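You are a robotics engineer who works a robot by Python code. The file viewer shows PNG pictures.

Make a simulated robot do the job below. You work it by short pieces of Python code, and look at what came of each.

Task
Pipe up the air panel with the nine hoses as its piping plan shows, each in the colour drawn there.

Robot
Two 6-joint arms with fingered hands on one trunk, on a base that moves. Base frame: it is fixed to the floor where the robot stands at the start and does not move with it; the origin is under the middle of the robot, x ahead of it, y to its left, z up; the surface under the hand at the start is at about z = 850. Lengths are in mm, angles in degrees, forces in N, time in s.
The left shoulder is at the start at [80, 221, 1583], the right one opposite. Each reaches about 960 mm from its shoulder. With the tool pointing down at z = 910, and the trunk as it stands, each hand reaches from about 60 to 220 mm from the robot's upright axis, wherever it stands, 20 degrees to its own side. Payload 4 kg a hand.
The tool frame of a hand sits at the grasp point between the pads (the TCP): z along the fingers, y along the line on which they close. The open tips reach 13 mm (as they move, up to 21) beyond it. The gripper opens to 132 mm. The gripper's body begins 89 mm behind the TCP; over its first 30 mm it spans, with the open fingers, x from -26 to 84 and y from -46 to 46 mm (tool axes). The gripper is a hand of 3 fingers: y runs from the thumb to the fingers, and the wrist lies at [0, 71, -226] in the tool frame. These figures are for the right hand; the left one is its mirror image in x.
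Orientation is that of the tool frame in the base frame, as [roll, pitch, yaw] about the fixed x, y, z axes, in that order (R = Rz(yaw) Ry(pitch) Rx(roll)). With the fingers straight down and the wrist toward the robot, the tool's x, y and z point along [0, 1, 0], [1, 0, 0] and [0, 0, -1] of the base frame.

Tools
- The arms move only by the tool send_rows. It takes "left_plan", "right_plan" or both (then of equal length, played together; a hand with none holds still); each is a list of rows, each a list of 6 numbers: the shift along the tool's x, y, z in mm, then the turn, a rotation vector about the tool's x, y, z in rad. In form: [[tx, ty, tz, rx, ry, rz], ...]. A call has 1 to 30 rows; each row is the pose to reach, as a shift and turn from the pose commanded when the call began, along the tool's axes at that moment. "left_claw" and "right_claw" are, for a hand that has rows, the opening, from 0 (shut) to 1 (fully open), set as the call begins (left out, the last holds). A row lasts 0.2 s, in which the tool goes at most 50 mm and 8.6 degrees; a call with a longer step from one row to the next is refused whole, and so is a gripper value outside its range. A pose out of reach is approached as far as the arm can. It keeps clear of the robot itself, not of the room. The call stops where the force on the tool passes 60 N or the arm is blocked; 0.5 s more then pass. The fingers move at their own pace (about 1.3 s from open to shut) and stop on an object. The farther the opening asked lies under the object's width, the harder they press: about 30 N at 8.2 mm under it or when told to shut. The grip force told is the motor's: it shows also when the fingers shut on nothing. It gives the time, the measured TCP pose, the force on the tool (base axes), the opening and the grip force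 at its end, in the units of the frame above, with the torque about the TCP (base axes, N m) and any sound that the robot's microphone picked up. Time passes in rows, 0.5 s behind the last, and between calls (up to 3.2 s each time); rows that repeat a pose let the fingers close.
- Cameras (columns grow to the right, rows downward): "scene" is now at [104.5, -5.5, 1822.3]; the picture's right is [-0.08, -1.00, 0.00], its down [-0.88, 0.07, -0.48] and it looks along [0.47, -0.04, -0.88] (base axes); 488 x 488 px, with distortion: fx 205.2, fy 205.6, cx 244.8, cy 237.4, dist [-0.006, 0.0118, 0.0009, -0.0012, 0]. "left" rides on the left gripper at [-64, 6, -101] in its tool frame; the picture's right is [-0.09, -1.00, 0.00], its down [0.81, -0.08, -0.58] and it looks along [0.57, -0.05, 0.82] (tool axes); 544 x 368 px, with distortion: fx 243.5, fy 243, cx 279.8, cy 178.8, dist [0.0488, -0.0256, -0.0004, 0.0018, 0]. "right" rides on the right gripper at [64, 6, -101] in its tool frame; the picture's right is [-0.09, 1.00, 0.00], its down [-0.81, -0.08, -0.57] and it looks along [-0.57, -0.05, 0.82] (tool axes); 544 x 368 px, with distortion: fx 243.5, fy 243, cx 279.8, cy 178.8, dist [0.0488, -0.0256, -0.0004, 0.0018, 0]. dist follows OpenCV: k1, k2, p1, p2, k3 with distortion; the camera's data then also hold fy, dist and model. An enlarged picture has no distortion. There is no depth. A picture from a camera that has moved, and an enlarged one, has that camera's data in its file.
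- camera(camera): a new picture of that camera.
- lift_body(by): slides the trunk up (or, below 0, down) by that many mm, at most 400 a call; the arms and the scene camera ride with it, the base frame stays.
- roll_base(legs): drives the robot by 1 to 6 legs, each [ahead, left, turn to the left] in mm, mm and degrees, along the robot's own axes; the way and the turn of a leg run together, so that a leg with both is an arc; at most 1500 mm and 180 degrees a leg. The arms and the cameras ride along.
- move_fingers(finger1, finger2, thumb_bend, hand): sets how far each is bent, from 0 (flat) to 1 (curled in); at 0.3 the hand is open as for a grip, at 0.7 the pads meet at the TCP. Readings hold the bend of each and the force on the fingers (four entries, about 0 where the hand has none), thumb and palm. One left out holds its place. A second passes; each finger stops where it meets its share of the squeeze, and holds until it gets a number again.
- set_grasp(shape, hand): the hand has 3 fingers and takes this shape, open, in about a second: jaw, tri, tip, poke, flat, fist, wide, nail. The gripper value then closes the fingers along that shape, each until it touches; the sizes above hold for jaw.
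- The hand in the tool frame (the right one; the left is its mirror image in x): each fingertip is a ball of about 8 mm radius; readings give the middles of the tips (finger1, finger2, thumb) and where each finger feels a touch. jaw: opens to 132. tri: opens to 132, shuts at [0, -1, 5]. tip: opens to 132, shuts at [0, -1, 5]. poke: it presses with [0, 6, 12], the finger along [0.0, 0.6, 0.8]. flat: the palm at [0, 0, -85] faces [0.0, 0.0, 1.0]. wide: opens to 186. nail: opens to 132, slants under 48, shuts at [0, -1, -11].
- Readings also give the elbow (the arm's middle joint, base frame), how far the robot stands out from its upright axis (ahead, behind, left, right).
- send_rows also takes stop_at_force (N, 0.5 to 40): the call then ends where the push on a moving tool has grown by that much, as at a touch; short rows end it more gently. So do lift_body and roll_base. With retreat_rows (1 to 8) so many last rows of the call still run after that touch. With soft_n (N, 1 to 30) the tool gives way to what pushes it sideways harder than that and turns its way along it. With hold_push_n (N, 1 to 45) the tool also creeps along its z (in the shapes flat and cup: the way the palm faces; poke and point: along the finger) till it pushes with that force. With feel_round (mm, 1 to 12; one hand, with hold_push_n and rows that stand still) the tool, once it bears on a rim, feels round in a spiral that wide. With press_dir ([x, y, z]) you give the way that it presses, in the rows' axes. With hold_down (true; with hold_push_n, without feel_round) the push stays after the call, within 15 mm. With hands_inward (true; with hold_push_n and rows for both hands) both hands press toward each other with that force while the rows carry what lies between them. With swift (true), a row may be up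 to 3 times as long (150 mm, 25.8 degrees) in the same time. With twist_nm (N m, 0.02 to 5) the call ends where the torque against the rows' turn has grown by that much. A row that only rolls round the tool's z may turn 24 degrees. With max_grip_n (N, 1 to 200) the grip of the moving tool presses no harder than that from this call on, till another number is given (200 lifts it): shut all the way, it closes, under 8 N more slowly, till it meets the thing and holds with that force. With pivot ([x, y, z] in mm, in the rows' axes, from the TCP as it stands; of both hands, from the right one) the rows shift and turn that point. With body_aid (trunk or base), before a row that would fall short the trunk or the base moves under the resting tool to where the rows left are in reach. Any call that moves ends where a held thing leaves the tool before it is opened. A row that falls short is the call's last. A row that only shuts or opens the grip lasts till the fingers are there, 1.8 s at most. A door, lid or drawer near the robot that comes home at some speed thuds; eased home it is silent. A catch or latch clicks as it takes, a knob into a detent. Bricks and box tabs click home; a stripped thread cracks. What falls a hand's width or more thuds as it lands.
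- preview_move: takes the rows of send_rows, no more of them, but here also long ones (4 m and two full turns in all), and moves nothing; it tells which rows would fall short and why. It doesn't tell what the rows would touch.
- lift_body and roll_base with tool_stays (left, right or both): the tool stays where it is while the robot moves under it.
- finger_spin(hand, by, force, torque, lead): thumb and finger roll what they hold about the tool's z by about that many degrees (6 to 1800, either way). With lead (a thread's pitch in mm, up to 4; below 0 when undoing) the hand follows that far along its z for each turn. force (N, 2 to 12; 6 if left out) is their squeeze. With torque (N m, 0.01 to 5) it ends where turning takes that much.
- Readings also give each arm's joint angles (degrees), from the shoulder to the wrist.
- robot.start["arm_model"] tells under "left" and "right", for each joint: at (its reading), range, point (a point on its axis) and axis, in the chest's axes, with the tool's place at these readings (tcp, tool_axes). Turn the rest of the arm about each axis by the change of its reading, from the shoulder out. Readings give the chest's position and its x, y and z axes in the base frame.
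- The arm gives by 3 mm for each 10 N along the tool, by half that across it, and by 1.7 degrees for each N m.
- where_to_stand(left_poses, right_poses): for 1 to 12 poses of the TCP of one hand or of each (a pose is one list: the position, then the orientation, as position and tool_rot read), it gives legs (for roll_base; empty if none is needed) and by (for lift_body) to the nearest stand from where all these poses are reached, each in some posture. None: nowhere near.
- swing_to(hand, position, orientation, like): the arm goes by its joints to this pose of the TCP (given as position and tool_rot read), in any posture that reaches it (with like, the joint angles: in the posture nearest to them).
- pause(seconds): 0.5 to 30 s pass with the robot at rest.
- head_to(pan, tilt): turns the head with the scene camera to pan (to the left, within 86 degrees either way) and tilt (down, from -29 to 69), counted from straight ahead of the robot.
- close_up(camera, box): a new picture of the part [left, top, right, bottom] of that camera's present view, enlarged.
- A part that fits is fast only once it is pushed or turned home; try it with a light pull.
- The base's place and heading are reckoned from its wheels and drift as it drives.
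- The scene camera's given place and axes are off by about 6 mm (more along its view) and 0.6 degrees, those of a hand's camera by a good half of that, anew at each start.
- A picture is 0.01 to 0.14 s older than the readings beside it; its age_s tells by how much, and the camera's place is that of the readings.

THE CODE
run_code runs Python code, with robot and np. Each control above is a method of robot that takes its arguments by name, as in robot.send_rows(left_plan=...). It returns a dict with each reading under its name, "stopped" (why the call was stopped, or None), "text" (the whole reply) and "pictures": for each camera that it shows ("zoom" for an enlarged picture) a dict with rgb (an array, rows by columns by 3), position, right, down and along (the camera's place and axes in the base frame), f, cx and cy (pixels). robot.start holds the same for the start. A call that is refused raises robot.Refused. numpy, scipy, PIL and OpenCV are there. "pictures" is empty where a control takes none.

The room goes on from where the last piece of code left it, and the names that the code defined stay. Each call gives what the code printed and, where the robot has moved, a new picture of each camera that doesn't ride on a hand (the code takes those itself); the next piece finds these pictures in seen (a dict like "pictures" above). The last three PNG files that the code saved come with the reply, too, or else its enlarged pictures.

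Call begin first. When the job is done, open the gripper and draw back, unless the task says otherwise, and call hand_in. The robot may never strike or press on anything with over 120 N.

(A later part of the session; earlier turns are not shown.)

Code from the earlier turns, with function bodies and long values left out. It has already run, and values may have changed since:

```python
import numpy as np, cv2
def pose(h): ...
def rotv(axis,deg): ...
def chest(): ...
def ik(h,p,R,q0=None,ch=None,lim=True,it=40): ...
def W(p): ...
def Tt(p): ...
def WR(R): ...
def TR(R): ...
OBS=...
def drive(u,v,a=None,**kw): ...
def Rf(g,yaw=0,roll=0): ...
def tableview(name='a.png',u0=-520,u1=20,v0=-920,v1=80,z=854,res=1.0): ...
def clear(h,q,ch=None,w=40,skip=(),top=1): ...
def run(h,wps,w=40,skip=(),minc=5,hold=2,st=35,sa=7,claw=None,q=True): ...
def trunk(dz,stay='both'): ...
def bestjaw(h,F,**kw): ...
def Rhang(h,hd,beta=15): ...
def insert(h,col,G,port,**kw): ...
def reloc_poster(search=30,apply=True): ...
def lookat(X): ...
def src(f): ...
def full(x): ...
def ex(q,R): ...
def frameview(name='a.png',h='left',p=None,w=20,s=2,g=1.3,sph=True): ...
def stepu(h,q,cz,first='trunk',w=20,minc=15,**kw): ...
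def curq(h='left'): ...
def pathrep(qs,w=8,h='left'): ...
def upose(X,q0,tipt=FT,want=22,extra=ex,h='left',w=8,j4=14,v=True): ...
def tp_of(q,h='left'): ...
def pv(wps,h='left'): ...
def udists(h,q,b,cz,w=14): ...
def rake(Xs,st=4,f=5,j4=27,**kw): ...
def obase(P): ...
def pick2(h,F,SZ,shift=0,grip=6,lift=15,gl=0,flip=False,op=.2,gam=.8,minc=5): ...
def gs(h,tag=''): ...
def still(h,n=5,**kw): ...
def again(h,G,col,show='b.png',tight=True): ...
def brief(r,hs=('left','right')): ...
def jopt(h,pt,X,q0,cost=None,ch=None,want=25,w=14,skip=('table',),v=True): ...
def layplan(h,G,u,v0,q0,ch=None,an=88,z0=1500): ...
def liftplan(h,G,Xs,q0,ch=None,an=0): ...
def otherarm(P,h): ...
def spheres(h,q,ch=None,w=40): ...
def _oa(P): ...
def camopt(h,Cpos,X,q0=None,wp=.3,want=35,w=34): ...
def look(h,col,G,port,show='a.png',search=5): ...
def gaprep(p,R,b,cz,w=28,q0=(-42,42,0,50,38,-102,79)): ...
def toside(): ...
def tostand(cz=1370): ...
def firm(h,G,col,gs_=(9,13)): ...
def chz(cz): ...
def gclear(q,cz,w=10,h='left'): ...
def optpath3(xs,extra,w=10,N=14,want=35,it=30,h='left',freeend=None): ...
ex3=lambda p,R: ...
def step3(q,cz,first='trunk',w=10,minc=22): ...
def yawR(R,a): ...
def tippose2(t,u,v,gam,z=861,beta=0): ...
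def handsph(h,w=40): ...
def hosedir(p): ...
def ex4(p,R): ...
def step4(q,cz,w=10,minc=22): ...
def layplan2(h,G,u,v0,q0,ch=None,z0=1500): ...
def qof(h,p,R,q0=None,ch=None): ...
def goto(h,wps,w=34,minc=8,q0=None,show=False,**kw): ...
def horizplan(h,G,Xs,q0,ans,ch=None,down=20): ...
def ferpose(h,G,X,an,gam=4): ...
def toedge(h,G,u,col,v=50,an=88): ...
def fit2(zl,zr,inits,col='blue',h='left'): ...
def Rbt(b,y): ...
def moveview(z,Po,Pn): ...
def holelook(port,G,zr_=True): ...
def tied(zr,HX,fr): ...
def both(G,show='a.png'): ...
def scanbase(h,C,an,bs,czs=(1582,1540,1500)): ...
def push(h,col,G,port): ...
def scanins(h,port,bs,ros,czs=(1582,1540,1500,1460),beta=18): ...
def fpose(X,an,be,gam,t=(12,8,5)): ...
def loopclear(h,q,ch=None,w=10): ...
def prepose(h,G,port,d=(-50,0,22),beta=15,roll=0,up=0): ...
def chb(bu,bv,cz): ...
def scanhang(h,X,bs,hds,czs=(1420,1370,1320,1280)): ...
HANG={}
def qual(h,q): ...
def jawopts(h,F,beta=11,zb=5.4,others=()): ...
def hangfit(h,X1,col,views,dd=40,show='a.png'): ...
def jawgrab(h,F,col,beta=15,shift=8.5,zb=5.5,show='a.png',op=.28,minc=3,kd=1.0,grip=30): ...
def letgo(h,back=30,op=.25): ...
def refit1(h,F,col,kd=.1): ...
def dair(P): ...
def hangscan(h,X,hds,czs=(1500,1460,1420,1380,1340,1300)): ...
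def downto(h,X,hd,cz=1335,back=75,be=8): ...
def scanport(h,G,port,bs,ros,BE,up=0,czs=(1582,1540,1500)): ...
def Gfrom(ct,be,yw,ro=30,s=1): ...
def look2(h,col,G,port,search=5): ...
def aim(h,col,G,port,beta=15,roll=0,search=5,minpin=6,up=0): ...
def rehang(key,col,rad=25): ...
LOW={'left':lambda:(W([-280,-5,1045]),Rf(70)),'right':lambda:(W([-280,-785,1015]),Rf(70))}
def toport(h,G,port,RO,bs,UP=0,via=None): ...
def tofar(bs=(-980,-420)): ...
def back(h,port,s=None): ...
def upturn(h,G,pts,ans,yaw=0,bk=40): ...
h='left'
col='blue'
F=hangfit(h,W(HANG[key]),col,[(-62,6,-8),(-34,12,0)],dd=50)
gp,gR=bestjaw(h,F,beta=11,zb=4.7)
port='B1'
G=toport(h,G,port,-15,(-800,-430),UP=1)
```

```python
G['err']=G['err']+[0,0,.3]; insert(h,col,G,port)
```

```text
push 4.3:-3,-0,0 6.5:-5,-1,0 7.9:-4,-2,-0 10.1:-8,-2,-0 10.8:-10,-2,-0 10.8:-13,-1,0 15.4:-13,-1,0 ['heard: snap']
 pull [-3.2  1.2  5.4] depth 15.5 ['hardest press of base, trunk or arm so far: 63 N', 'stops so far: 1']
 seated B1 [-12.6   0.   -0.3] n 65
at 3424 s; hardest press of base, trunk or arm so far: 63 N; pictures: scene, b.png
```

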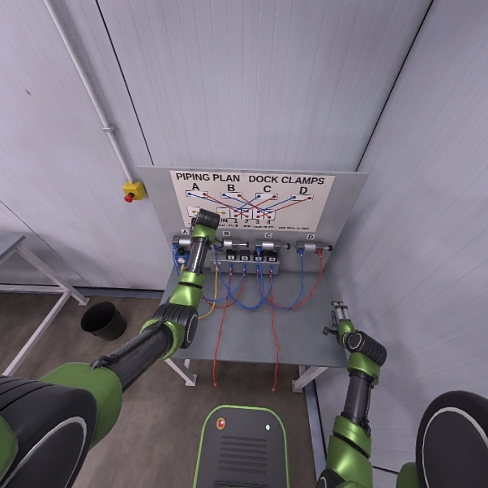

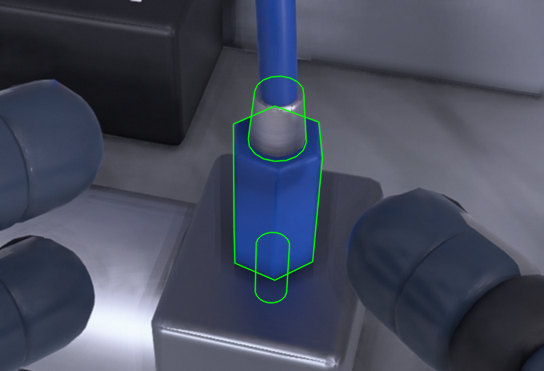

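```python
back(h,port); tofar((-980,-425)); tableview('c.png',u0=-620,v1=130); key='L4'; col='red'; rehang('L4','red',40)
downto(h,HANG[key],-55,cz=1310)
F=hangfit(h,W(HANG[key]),col,[(-62,6,-8),(-36,12,0)],dd=50); JO=jawopts(h,F,others=['L1'])
```

```text
staged [1582. 1582.] [17, 10]
base [-977.8 -425.7   -0.7] None [709.0, 290.0, 312.0, 402.0]
poster n 14 shift [3.87, 1.4, 0.08] med 0.07
L4 [-539. -559.  674.] -> [-539. -559.  674.]
q* [-15.  -7.   0.  64.  90. -78. -27.] 0.1 30
jrun left 18 (118, 'table', 'finger')
left T [-577.3 -499.1  955.2] F [0.  0.1 0.7] w 34.1 g 0.0 q [-15  -7   0  64  91 -78 -28]
[-576.2 -499.8  685. ]
free plug [-532.1 -561.   673.3] an -20.6 pitch 89.3 n 204 60 med 0.06 tri [0.31, 0.31] offs [array([ 0.3,  0. , -0.5])]
hd 42 z [ 0.7  0.7 -0.2] [None, None, None, None, None, None] [[-27.0, 197.0, 181.0]]
hd -18 z [ 0.9 -0.3 -0.2] [None, None, None, -7, -3, 2] [[22.0, 252.0, -74.0]]
hd -78 z [ 0.2 -1.  -0.2] [None, None, None, None, None, 13] [[56.0, 54.0, -248.0]]
at 3445 s; hardest press of base, trunk or arm so far: 63 N; pictures: scene, c.png, a.png
```

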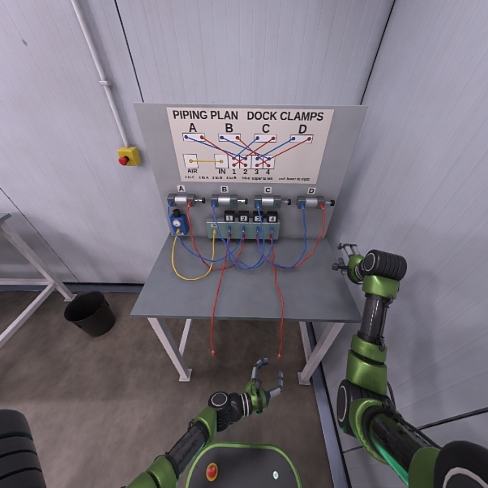

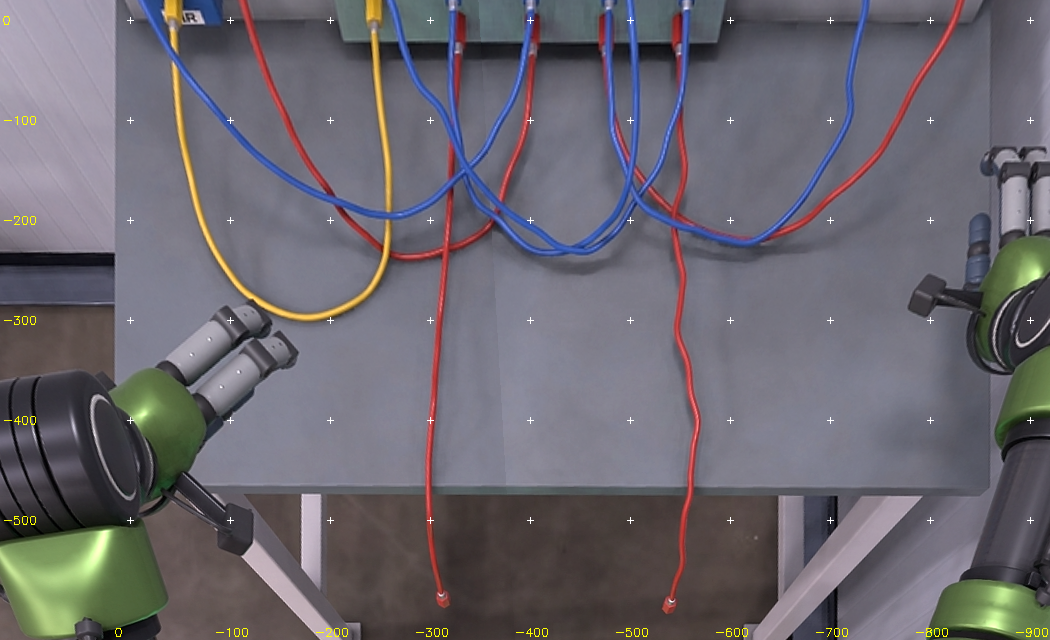

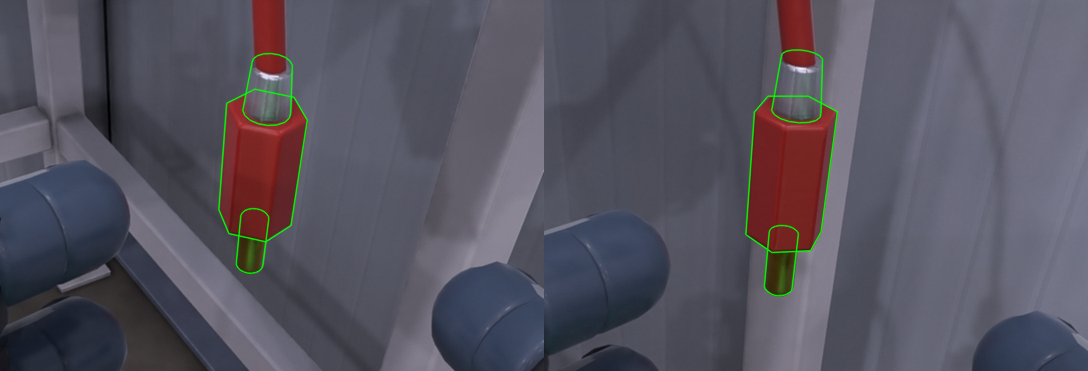

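```python
_,gp,gR=[o for o in JO if abs(o[0]+18)<20][0]
for bu,bv in((-980,-460),(-980,-490),(-920,-470),(-1040,-470)):
    for cz in(1310,1280):
        row=[]; ch=chb(bu,bv,cz)
        for bk in(0,45):
            q,e=ik(h,gp-gR[:,2]*bk,gR,q0=curq(h),ch=ch,lim=False); row.append((round(qual(h,q)),np.round(q).tolist()))
        qr,e=ik('right',*pose('right'),q0=curq('right'),ch=ch,lim=False)
        print(bu,bv,cz,row,'| right',round(qual('right',qr)),clear('right',qr,ch,w=30,skip=('arm',)))
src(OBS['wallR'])
```

```text
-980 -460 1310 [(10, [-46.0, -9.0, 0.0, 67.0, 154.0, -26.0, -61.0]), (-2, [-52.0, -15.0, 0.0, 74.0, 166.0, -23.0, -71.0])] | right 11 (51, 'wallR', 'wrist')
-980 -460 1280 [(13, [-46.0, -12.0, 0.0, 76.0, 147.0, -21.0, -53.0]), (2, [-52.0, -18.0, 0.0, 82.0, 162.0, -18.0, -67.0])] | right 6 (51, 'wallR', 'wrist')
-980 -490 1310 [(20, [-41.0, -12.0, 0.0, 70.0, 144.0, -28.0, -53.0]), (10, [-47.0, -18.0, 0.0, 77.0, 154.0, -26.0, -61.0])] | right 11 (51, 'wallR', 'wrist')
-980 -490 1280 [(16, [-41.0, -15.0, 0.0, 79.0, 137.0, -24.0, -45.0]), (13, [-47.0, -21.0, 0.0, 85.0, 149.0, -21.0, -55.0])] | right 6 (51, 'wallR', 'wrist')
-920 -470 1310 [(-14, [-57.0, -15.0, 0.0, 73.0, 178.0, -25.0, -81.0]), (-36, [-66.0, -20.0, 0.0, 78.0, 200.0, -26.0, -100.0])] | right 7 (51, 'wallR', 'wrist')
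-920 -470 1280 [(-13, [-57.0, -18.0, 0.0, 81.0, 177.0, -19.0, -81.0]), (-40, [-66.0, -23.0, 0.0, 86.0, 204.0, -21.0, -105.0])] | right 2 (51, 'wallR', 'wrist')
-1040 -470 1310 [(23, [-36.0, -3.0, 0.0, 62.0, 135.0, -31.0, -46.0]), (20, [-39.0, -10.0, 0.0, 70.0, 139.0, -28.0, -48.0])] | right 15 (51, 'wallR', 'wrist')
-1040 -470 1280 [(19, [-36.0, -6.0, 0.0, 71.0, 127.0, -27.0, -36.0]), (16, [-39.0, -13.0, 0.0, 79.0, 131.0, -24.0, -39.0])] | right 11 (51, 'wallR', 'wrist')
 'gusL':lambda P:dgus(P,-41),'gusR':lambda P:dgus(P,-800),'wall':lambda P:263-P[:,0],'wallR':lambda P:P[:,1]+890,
at 3445 s; hardest press of base, trunk or arm so far: 63 N; pictures: none, as the robot has not moved
```

```python
FT=(Tt(F['c']),TR(F['R'])); drive(-1040,-465,tool_stays='both'); lookat([0,-400,1100]); reloc_poster()
F['c']=W(FT[0]); F['R']=WR(FT[1])
F=hangfit(h,F['c'],col,[(-45,6,-8),(-19,12,0)],dd=48); JO=jawopts(h,F,others=['L1'])
gp,gR=bestjaw(h,F,beta=11,zb=4.6); print(TR(gR)[:,2])
```

```text
base [-1039.2  -462.     -1. ] None [766.0, 290.0, 313.0, 357.0]
poster n 14 shift [3.73, -0.06, 0.32] med 0.25
free plug [-535.1 -557.7  672.5] an 78.4 pitch 89.4 n 201 58 med 0.05 tri [0.53, 0.53] offs [array([ 1.2, -0.8, -0.9])]
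hd 45 z [ 0.7  0.7 -0.2] [None, None, None, None, None, None] [[-26.0, 184.0, 190.0]]
hd -15 z [ 0.9 -0.3 -0.2] [None, None, None, 4, 14, 17] [[22.0, 253.0, -59.0]]
hd -75 z [ 0.2 -0.9 -0.2] [None, None, None, None, None, None] [[58.0, 68.0, -241.0]]
[ 0.9 -0.3 -0.2]
at 3452 s; hardest press of base, trunk or arm so far: 63 N; pictures: scene, a.png
```

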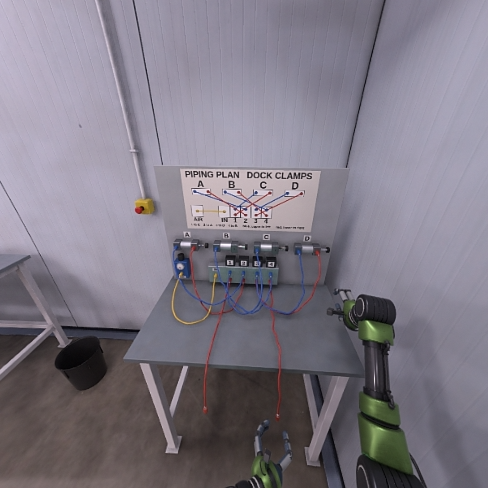

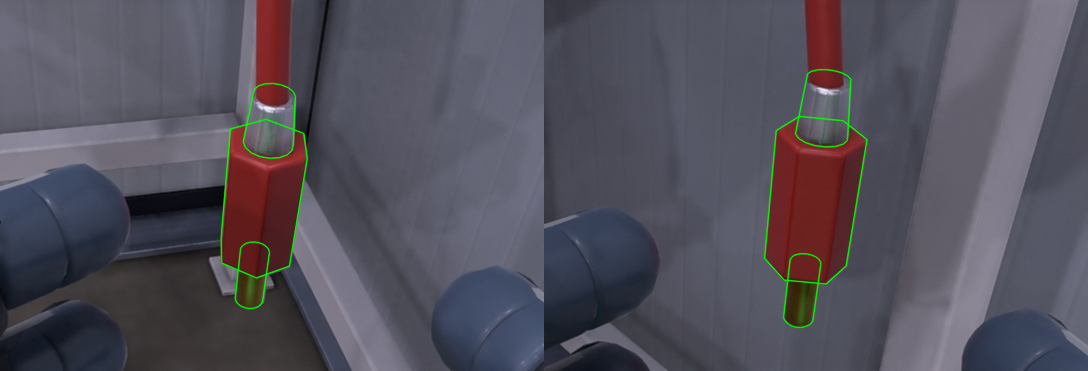

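```python
G=jawgrab(h,F,col,zb=4.6,beta=11,op=.25,kd=.6,grip=25); gs(h)
```

```text
refit d [-0.4 -0.5  0.3] depth -0.5 rot [-0.   0.1 -1. ] n 86 med 0.05
w 6.1 g 24.9 [[-11.6, 9.5, 4.5], [12.1, 12.5, 4.5], [0.8, -10.6, 3.7]] [11.1, 13.4, 0.0, 0.0, 26.5, 0.0]
inhand c [8.2 0.7 5.7] beta 13.6 yaw -4.5 roll 30 n 56 18 med 0.09 sd [0.7 0.6 0.1 1.7 0.3 0.6]
 w 6.1 g 24.9 ff [11.1, 13.4] 26.5 tips [[-11.6, 9.5, 4.5], [12.1, 12.5, 4.5], [0.8, -10.6, 3.7]] touch [[-10.2, 6.1, 2.5], [11.1, 7.2, 4.5], [-0.5, -6.0, 4.1]] F [0.1 0.2 0. ]
at 3459 s; hardest press of base, trunk or arm so far: 63 N; pictures: scene, a.png
```

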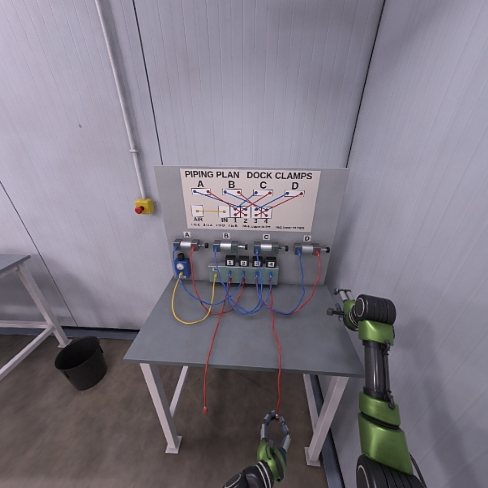

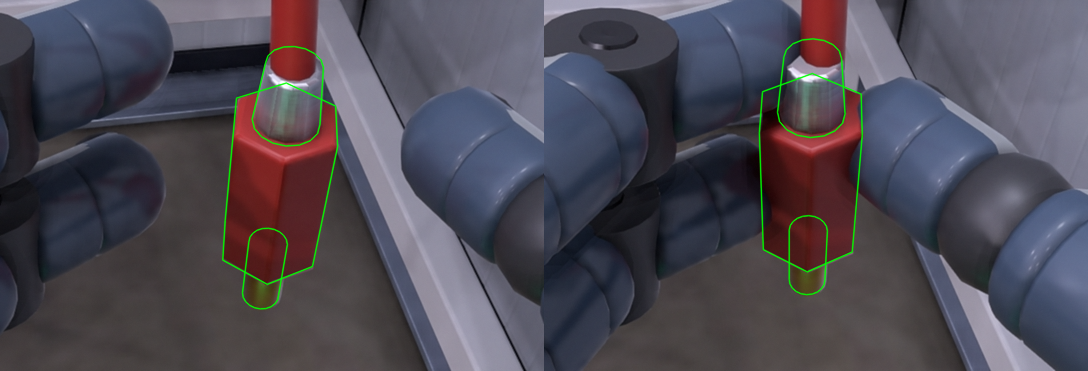

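```python
G=upturn(h,G,[(-500,-490,990),(-440,-420,1040),(-360,-370,1100)],(100,60,10),yaw=-14,bk=20); tableview(u0=-620,v1=130);
port='B2'; scanport(h,G,port,[(-790,-430),(-800,-450)],(-10,-20,-28),14)
```

```text
[-558.  -550.6  974.6] [-30.  -7.   0.  70. 110. -41. -26.]
q [-24.  -8.   0.  89.  17. -48.   8.] pt [-500. -490.  990.] z [0.88, -0.37, -0.31] x [0.26, 0.9, -0.36] (157, 'apron', 'finger')
q [-17.  -7.   0.  92.  -1. -44.  -1.] pt [-440. -420. 1040.] z [0.94, -0.31, -0.15] x [0.32, 0.95, 0.03] (178, 'apron', 'finger')
q [ -4.   9.   0.  93.   0. -69. -39.] pt [-360. -370. 1100.] z [0.79, -0.49, -0.38] x [0.61, 0.72, 0.34] (252, 'apron', 'finger')
jrun left 21 (112, 'table', 'finger')
left T [-353.1 -357.  1104.8] F [-0.4  0.6  0.3] w 6.8 g 13.8 q [ -5   8   0  94   0 -70 -39]
 w 6.8 g 13.8 ff [6.0, 8.3] 15.6 tips [[-12.3, 11.1, 5.0], [12.0, 12.7, 5.8], [-0.1, -11.8, 4.7]] touch [[-9.4, 6.1, 2.6], [10.9, 6.8, 4.9], [1.2, -5.8, 3.9]] F [-0.1  0.5 -0.2]
inhand c [7.5 0.6 4.9] beta 14.7 yaw -5.0 roll 29 n 64 med 0.08
-790 -430 -10 (8, 1582, [-15.0, 38.0, 0.0, 60.0, -32.0, -91.0, -74.0], [(44, 'panel', 'tip'), (59, 'mani', 'tip')])
-790 -430 -20 (10, 1582, [-12.0, 36.0, 0.0, 64.0, -22.0, -89.0, -76.0], [(44, 'panel', 'tip'), (56, 'mani', 'tip')])
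-790 -430 -28 (12, 1582, [-9.0, 35.0, 0.0, 65.0, -14.0, -87.0, -77.0], [(44, 'panel', 'tip'), (55, 'mani', 'tip')])
-800 -450 -10 (9, 1582, [-13.0, 39.0, 0.0, 58.0, -32.0, -89.0, -76.0], [(44, 'panel', 'tip'), (59, 'mani', 'tip')])
-800 -450 -20 (11, 1582, [-9.0, 37.0, 0.0, 62.0, -22.0, -87.0, -77.0], [(44, 'panel', 'tip'), (56, 'mani', 'tip')])
-800 -450 -28 (13, 1582, [-6.0, 36.0, 0.0, 63.0, -14.0, -86.0, -79.0], [(44, 'panel', 'tip'), (55, 'mani', 'tip')])
at 3470 s; hardest press of base, trunk or arm so far: 63 N; pictures: scene, b.png, a.png
```

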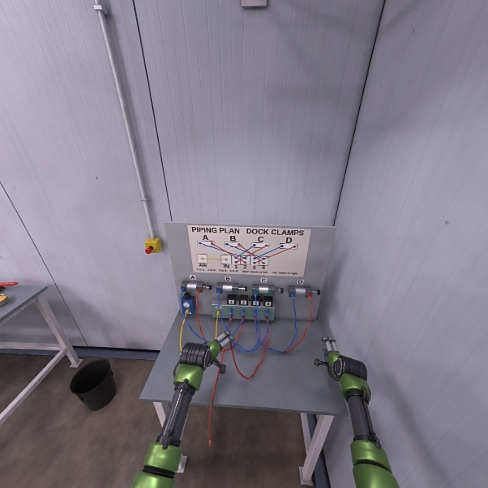

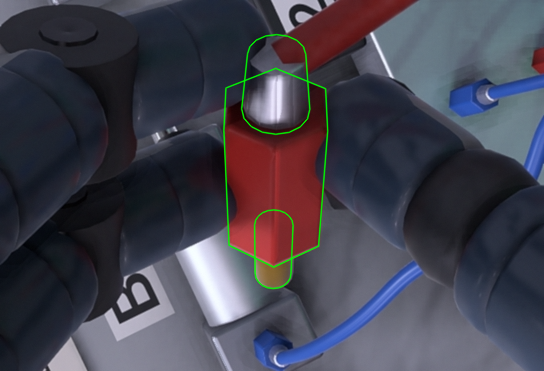

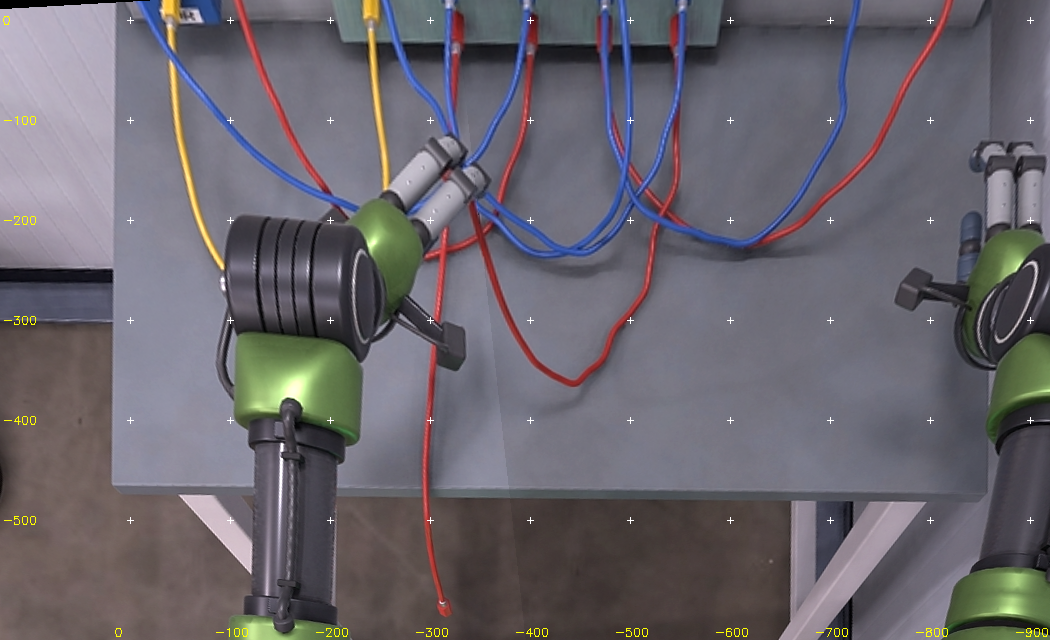

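```python
G=toport(h,G,port,-18,(-800,-445),UP=1)
```

```text
base [-798.3 -445.7   -1.2] None [523.0, 290.0, 319.0, 382.0]
poster n 14 shift [-5.82, -2.87, -0.54] med 0.06
inhand c [6.9 0.6 4.2] beta 14.9 yaw -4.9 roll 30 n 61 med 0.07
staged [1580. 1580. 1580.] [12, 12, 17]
 w 7.3 g 26.8 ff [11.4, 14.3] 27.8 tips [[-12.0, 9.5, 5.3], [11.7, 12.6, 4.6], [-0.4, -9.9, 3.3]] touch [[-10.4, 5.7, 2.6], [11.4, 6.4, 4.3], [0.0, -5.2, 3.3]] F [-0.1  0.1 -0.2]
inhand c [7.5 0.8 4.8] beta 16.3 yaw -5.3 roll 31 n 56 med 0.06
inhand c [7.5 0.9 4.5] beta 16.8 yaw -5.5 roll 29 n 58 16 med 0.07 sd [0.8 0.5 0.1 1.5 0.2 0.5]
  tip-port [-15.2   0.1  -0.3] dir [0.2 0.5] hole (array([0. , 0.1, 0. ]), np.float64(3.56), 60, 0.04)
c [7.3 1.  4.3] beta 17.0 yaw -5.3 n 56 15 med 0.07 tip-port [-9.6  0.4 -0. ] dir [0.1 0.8] hole (array([0. , 0.5, 0.7]), np.float64(3.57), 48, 0.03)
err [9.6 0.1 0.7]
at 3484 s; hardest press of base, trunk or arm so far: 63 N; pictures: scene, a.png
```

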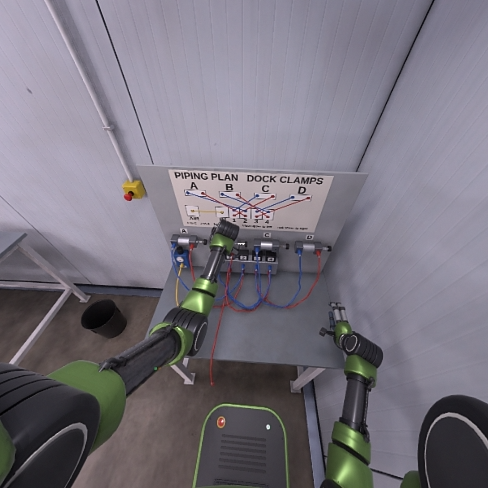

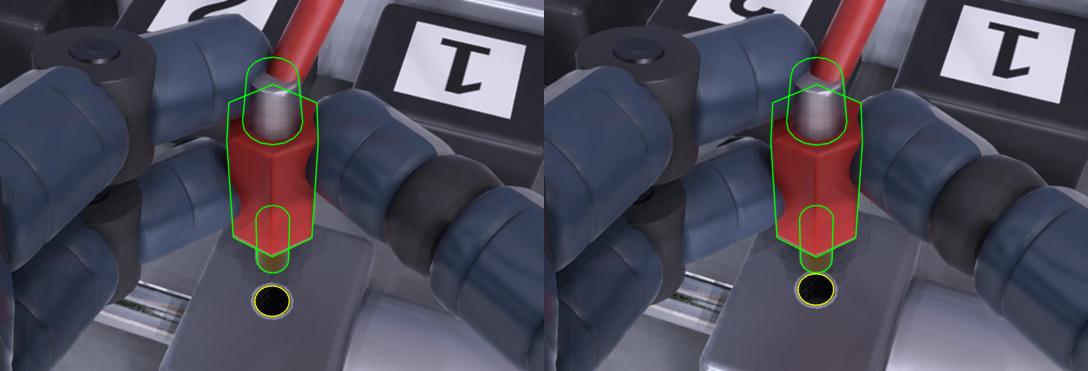

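```python
insert(h,col,G,port)
```

```text
push 2.7:-3,1,1 5.5:-5,-1,-0 6.9:-5,0,0 8.7:-7,0,0 10.6:-11,1,1 9.8:-14,1,0 10.3:-16,2,1 14.6:-14,1,1 ['heard: snap']
 pull [-5.1  0.   3.7] depth 13.9 ['hardest press of base, trunk or arm so far: 63 N', 'stops so far: 1']
 seated B2 [-14.1  -0.1   1.7] n 67
at 3501 s; hardest press of base, trunk or arm so far: 63 N; pictures: scene, b.png
```

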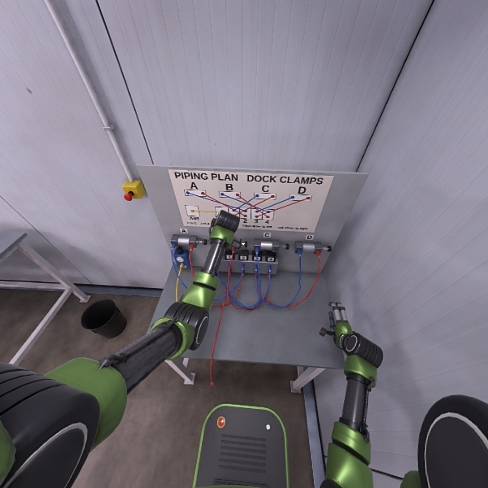

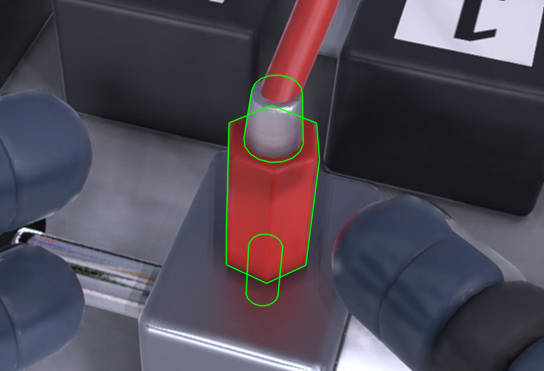

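```python
back(h,port); goto('left',[(W([-330,-100,1130]),Rf(62,-10)),LOW['left']()],w=34,minc=30)
drive(-990,-265,tool_stays='both'); lookat([0,-400,1100]); reloc_poster(); h='right'; key='L1'; tableview('c.png',u0=-620,v1=130); rehang('L1','red',40)
hangscan('right',HANG[key],(60,50,40,30,20,10,0),czs=(1380,1340,1300)); print(Tt(pose('right')[0]),curq('right').round())
```

```text
staged [1580. 1580.] [12, 10]
jrun left 14 (139, 'table', 'finger')
left T [-288.6   90.9 1017.9] F [-0.3  0.2 -0.7] w 32.5 g 0.1 q [ 55   2   0  86  25 -71 -58]
base [-988.3 -264.9   -0.6] None [724.0, 290.0, 409.0, 569.0]
poster n 14 shift [4.35, -7.3, -0.28] med 0.08
L1 [-533. -295.  674.] -> [-530. -292.  674.]
60 [-50, 12, 9] [  12.    1.    0.   61.   70. -106.  -25.]
50 [-50, 19, 19] [ 11.  -7.   0.  69.  76. -96. -22.]
40 [10, 23, 31] [  7. -13.   0.  75.  83. -84. -20.]
30 [15, 26, 34] [ -0. -19.   0.  79.  91. -69. -21.]
20 [18, 28, 36] [-13. -22.   0.  81. 105. -50. -25.]
10 [17, 23, 22] [-29. -23.   0.  82. 133. -30. -43.]
0 [-22, -24, -27] [-45. -21.   0.  81. 191. -22. -92.]
[-300.6 -777.5 1032. ] [ 34.  23.   0.  61.  19. -60. -41.]
at 3516 s; hardest press of base, trunk or arm so far: 63 N; pictures: scene, c.png
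```

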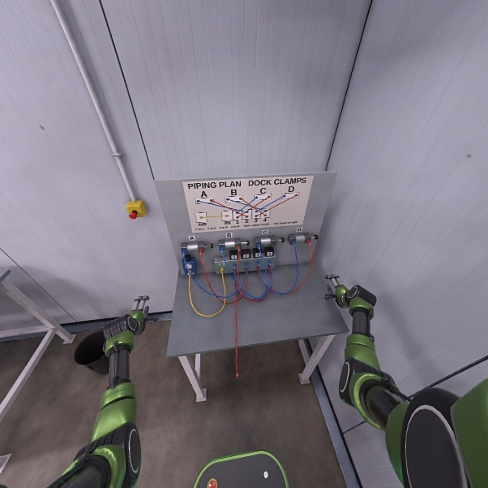

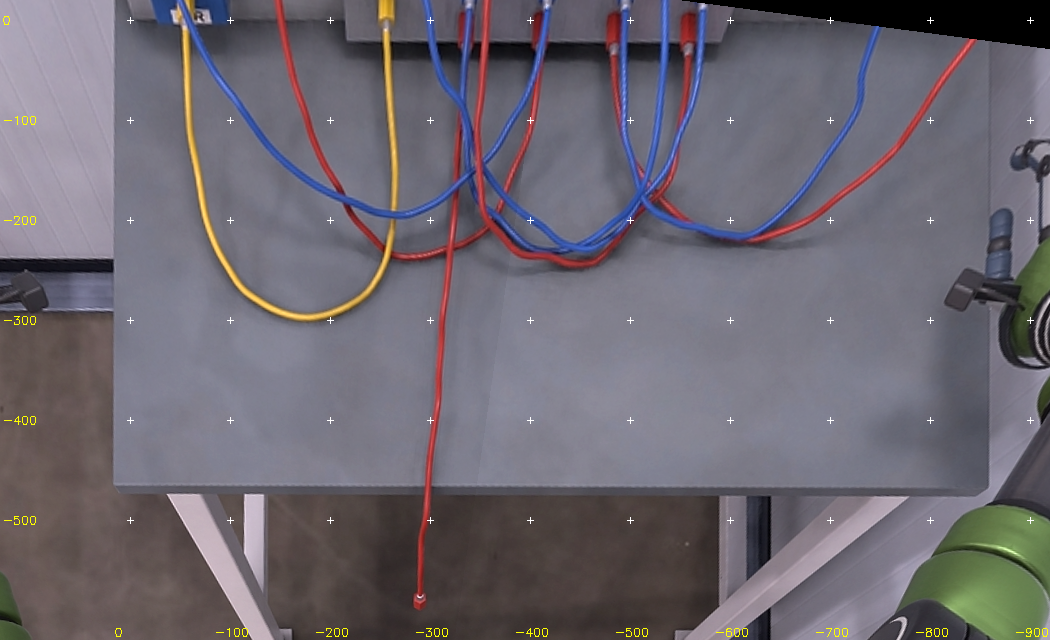

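```python
goto('right',[(W([-480,-560,1080]),Rf(62,25)@rotv([0,0,1],20))],w=34,minc=40)
downto(h,HANG[key],40,cz=1320)
F=hangfit(h,W(HANG[key]),col,[(45,6,-8),(18,12,0)],dd=50); JO=jawopts(h,F)
```

```text
jrun right 10 (69, 'wallR', 'wrist')
right T [-479.4 -560.3 1079.6] F [-0.5  0.5  0.3] w 30.9 g 0.0 q [ 30  -6   0 109  27 -99 -37]
q* [ 14. -12.   0.  67.  82. -90. -31.] 0.0 25
jrun right 11 (121, 'table', 'finger')
right T [-585.1 -340.4  944.4] F [-0.4  0.4 -0.3] w 30.9 g 0.1 q [ 14 -12   0  67  82 -90 -31]
[-584.8 -340.3  682.9]
free plug [-524.6 -291.8  670.8] an 43.9 pitch 88.7 n 202 59 med 0.08 tri [0.14, 0.14] offs [array([ 0.4,  0. , -1. ])]
hd -58 z [ 0.5 -0.8 -0.2] [None, None, None, None, None, -104] []
hd 62 z [ 0.5  0.9 -0.2] [None, None, None, None, 7, 13] []
hd 2 z [ 1.   0.  -0.2] [None, None, None, -3, 0, 4] []
at 3530 s; hardest press of base, trunk or arm so far: 63 N; pictures: scene, a.png
```

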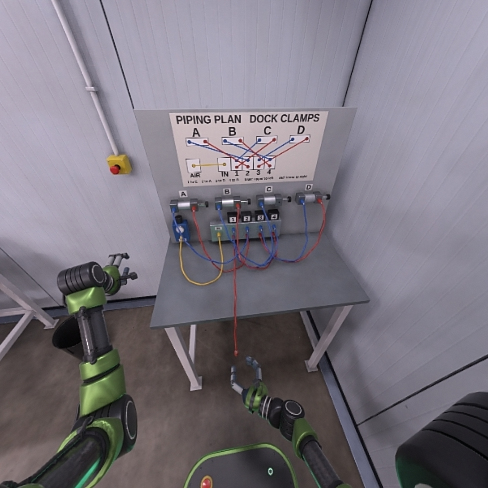

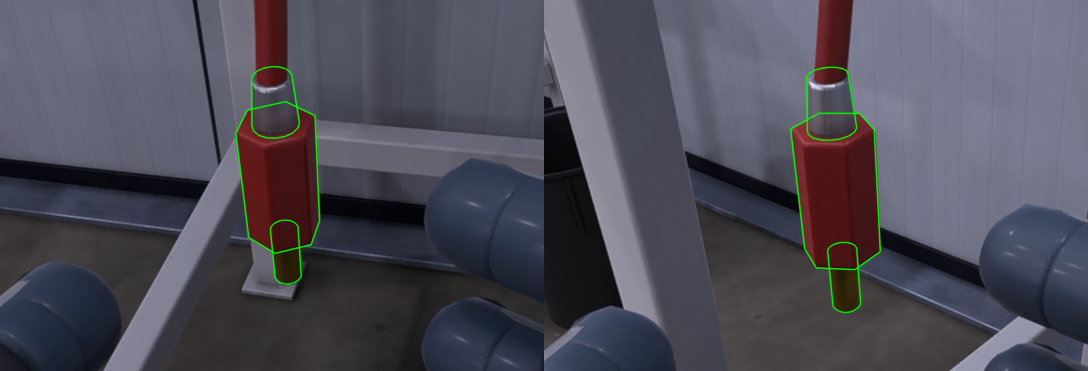

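```python
trunk(1298-chest()[0][2]); gp,gR=bestjaw(h,F,beta=11,zb=4.4); print(TR(gR)[:,2])
Rm=Rhang(h,42,10); run(h,[(F['c']-Rm[:,2]*50,Rm),(gp-gR[:,2]*45,gR)],st=20,w=55,claw=.28,hold=2); print(curq(h).round())
G=jawgrab(h,F,col,zb=4.4,beta=11,op=.25,kd=.7,grip=25); gs(h)
```

```text
[ 0.5  0.9 -0.2]
[  13.    3.    0.   58.   70. -108.  -29.]
refit d [0.2 0.3 0.2] depth 0.2 rot [-0.4 -0.8 -0.2] n 88 med 0.04
w 6.0 g 25.1 [[12.1, 10.9, 4.7], [-12.0, 10.3, 5.6], [0.0, -12.4, 3.7]] [9.5, 13.7, 0.0, 0.0, 24.8, 0.1]
inhand c [-9.1 -1.1  5.1] beta 11.0 yaw -8.4 roll 30 n 64 20 med 0.05 sd [0.7 0.6 0.3 1.2 0.3 0.6]
 w 6.0 g 25.1 ff [9.5, 13.7] 24.8 tips [[12.1, 10.9, 4.7], [-12.0, 10.3, 5.6], [0.0, -12.4, 3.7]] touch [[10.8, 6.2, 3.9], [-11.4, 6.3, 6.1], [-0.6, -7.1, 4.1]] F [-0.  0. -0.]
at 3539 s; hardest press of base, trunk or arm so far: 63 N; pictures: scene, a.png
```

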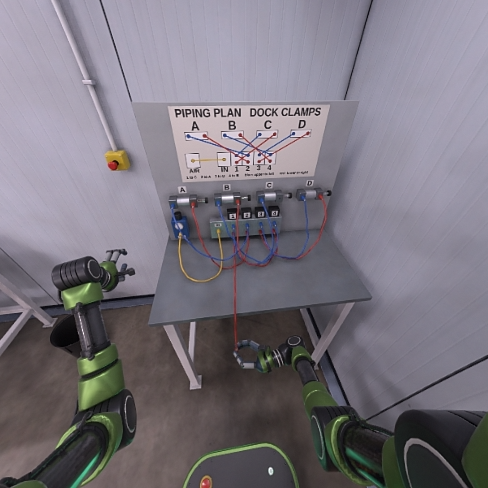

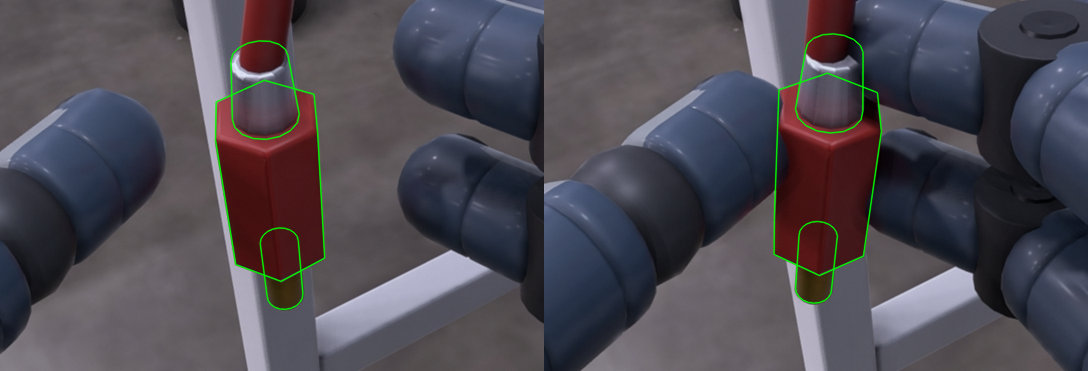

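```python
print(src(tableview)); print(Tt(pose(h)[0]),curq(h).round()); gs(h); tableview(u0=-620,v1=130)
```

```text
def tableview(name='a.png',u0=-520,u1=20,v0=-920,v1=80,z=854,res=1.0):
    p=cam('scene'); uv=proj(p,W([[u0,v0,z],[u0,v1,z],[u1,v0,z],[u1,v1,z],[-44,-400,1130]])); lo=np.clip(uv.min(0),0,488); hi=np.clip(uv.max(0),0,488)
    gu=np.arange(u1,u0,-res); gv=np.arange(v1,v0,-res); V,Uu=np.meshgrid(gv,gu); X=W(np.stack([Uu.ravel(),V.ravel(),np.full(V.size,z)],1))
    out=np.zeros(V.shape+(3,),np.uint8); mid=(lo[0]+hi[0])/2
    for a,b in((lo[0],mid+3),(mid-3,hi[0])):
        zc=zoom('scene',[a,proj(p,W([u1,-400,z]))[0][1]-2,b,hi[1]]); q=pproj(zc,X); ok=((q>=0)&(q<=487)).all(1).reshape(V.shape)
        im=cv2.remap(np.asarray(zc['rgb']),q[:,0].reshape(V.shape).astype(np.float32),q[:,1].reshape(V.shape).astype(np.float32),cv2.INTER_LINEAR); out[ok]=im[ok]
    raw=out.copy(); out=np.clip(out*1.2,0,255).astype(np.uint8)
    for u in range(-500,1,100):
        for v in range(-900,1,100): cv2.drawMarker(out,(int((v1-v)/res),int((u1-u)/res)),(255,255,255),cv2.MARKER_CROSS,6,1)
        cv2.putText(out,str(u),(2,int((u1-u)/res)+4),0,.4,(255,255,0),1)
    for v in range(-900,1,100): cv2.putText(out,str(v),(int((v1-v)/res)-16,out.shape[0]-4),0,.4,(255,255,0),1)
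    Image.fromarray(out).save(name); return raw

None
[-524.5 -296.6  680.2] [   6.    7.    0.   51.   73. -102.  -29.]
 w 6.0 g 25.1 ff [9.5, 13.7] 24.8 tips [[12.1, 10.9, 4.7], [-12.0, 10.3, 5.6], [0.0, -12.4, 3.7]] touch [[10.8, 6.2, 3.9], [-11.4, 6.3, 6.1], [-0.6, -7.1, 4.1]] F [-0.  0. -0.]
at 3539 s; hardest press of base, trunk or arm so far: 63 N; pictures: a.png
```

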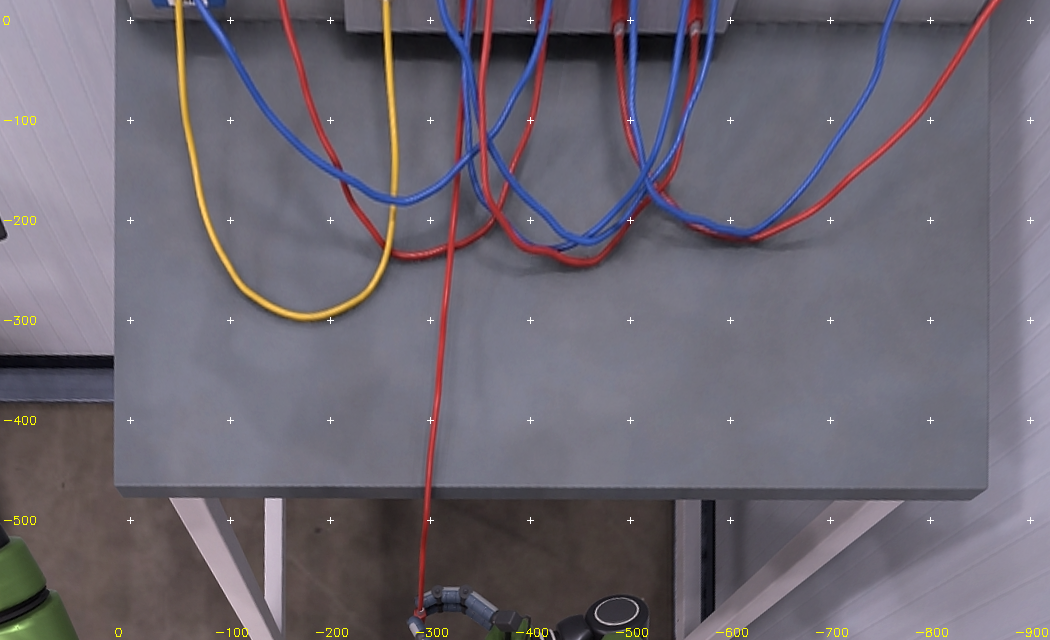

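```python
G=upturn(h,G,[(-500,-380,990),(-440,-470,1040),(-360,-540,1100)],(-100,-60,-10),yaw=-12,bk=25); tableview(u0=-620,v1=130); print(Tt(pose(h)[0]),curq(h).round())
```

```text
[-538.1 -317.7  985.7] [  9.  -6.   0.  71.  79. -97. -20.]
q [ -10.   -2.    0.  101.    8. -107.   10.] pt [-500. -380.  990.] z [0.51, 0.11, -0.85] x [-0.02, 0.99, 0.11] (174, 'apron', 'tip')
q [ -1.  -3.   0. 107.  -7. -95. -17.] pt [-440. -470. 1040.] z [0.73, 0.08, -0.68] x [-0.26, 0.95, -0.16] (204, 'apron', 'finger')
q [ 12.  13.   0.  97.  -6. -92. -63.] pt [-360. -540. 1100.] z [0.64, 0.36, -0.68] x [-0.7, 0.63, -0.32] (251, 'wallR', 'wrist')
jrun right 23 (107, 'table', 'tip')
right T [-352.4 -551.  1104.4] F [-0.6 -0.3 -0.6] w 5.9 g 13.8 q [ 12  12   0  98  -6 -92 -62]
 w 5.9 g 13.8 ff [5.3, 8.2] 14.8 tips [[12.1, 10.9, 4.7], [-12.0, 10.3, 5.6], [0.0, -13.3, 4.5]] touch [[10.7, 6.3, 3.0], [-11.3, 6.4, 6.5], [-0.4, -6.9, 4.0]] F [ 0.3 -0.1 -0. ]
inhand c [-9.7 -1.   6.4] beta 10.2 yaw -7.9 roll 31 n 63 med 0.08
[-352.4 -551.  1104.4] [ 12.  12.   0.  98.  -6. -92. -62.]
at 3552 s; hardest press of base, trunk or arm so far: 63 N; pictures: scene, b.png, a.png
```

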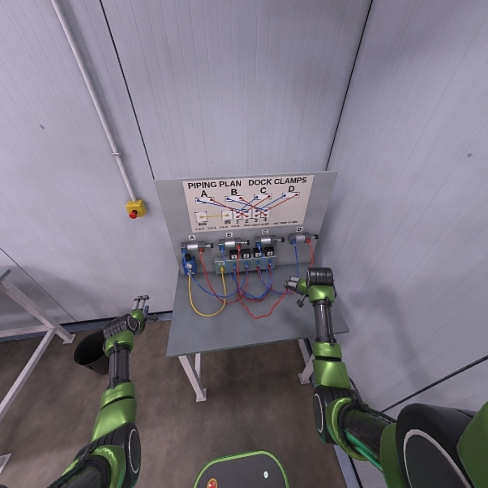

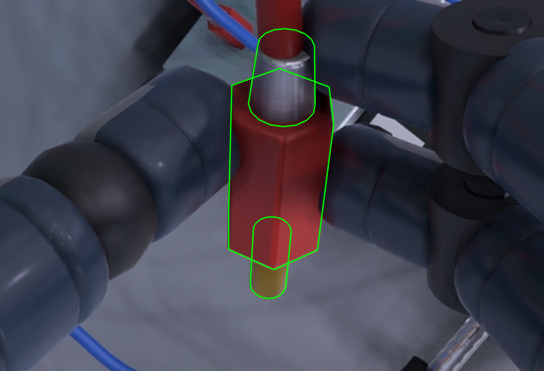

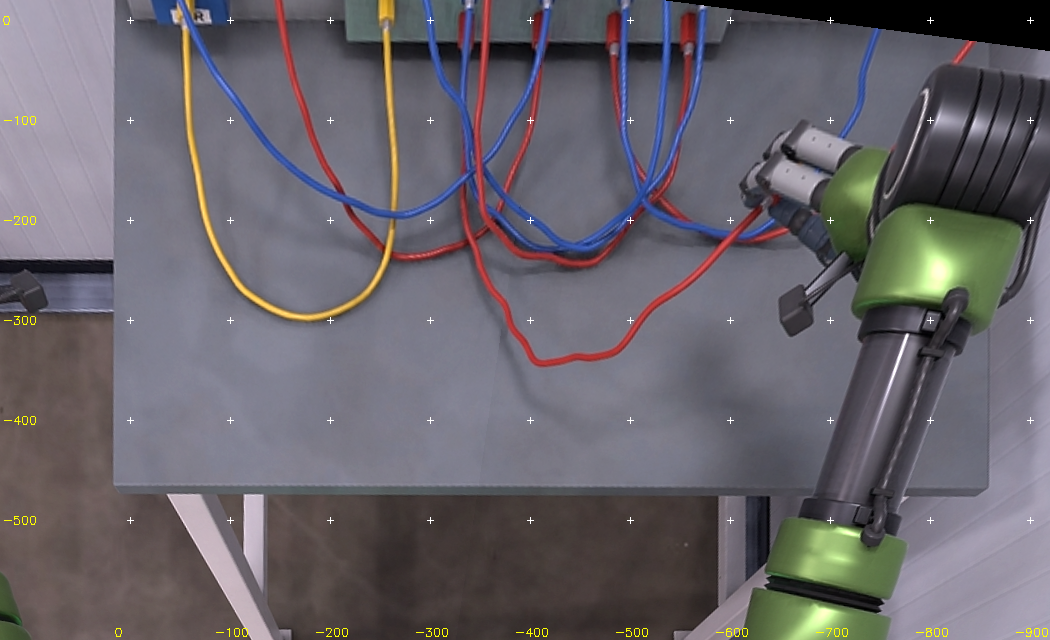

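```python
port='C2'; scanport(h,G,port,[(-800,-280),(-800,-320),(-800,-360)],(0,10),10.2)
```

```text
-800 -280 0 (19, 1582, [-1.0, 39.0, 0.0, 57.0, -39.0, -82.0, -93.0], [(41, 'panel', 'cam'), (63, 'mani', 'tip')])
-800 -280 10 (17, 1582, [3.0, 39.0, 0.0, 58.0, -28.0, -82.0, -96.0], [(41, 'panel', 'cam'), (61, 'mani', 'tip')])
-800 -320 0 (16, 1582, [-5.0, 40.0, 0.0, 56.0, -39.0, -84.0, -90.0], [(41, 'panel', 'cam'), (63, 'mani', 'tip')])
-800 -320 10 (15, 1582, [-1.0, 39.0, 0.0, 58.0, -29.0, -84.0, -93.0], [(41, 'panel', 'cam'), (61, 'mani', 'tip')])
-800 -360 0 (13, 1582, [-9.0, 40.0, 0.0, 55.0, -40.0, -86.0, -87.0], [(41, 'panel', 'cam'), (63, 'mani', 'tip')])
-800 -360 10 (13, 1582, [-5.0, 40.0, 0.0, 58.0, -30.0, -86.0, -89.0], [(41, 'panel', 'cam'), (61, 'mani', 'tip')])
at 3552 s; hardest press of base, trunk or arm so far: 63 N; pictures: none, as the robot has not moved
```

```python
G=toport(h,G,port,6,(-800,-280),UP=1)
```

```text
base [-808.6 -281.3   -0.5] None [529.0, 290.0, 431.0, 360.0]
poster n 14 shift [-3.62, -2.2, -0.18] med 0.05
inhand c [-9.6 -1.   6.2] beta 10.5 yaw -7.8 roll 29 n 65 med 0.08
staged [1578. 1578. 1578.] [19, 22, 23]
 w 6.3 g 26.8 ff [10.4, 15.2] 28.0 tips [[12.1, 10.9, 4.7], [-12.0, 10.3, 5.6], [0.6, -10.5, 3.2]] touch [[11.0, 5.6, 3.2], [-10.5, 7.2, 5.0], [-1.4, -6.2, 4.0]] F [-0.5  0.5 -0.4]
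inhand c [-9.8 -0.3  6.1] beta 10.6 yaw -7.9 roll 31 n 59 med 0.07
inhand c [-9.9 -0.3  6.1] beta 11.2 yaw -7.7 roll 32 n 57 20 med 0.09 sd [0.9 0.8 0.3 1.4 0.3 0.6]
  tip-port [-12.7  -0.3  -1.4] dir [0.2 0. ] hole (array([ 0. ,  1.3, -0.8]), np.float64(3.6), 60, 0.03)
c [-9.9 -0.3  6. ] beta 11.4 yaw -7.8 n 57 20 med 0.09 tip-port [-10.5   1.3  -1.1] dir [0.2 0.9] hole (array([0. , 0.7, 0.1]), np.float64(3.59), 60, 0.03)
err [10.5 -0.6  1.3]
at 3564 s; hardest press of base, trunk or arm so far: 63 N; pictures: scene, a.png
```

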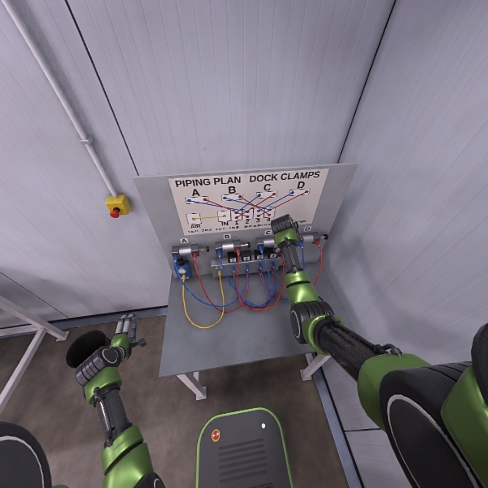

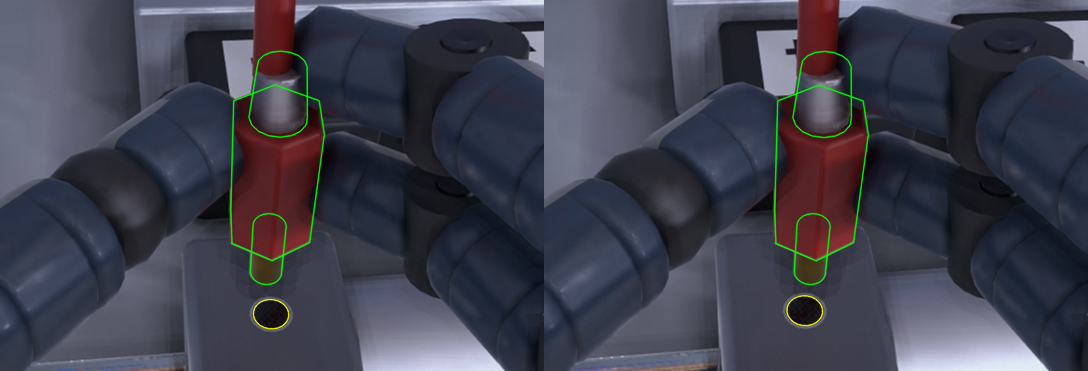

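```python
insert(h,col,G,port)
```

```text
push 5.6:-3,1,1 6.0:-4,0,0 9.3:-4,-0,-1 8.6:-6,-1,0 12.0:-9,-0,0 11.0:-11,-1,1 12.1:-15,-0,1 15.1:-12,-0,1 ['heard: snap']
 pull [-3.4  1.2  5.9] depth 15.5 ['hardest press of base, trunk or arm so far: 63 N', 'stops so far: 1']
 seated C2 [-13.1   0.3   1.5] n 68
at 3582 s; hardest press of base, trunk or arm so far: 63 N; pictures: scene, b.png
```

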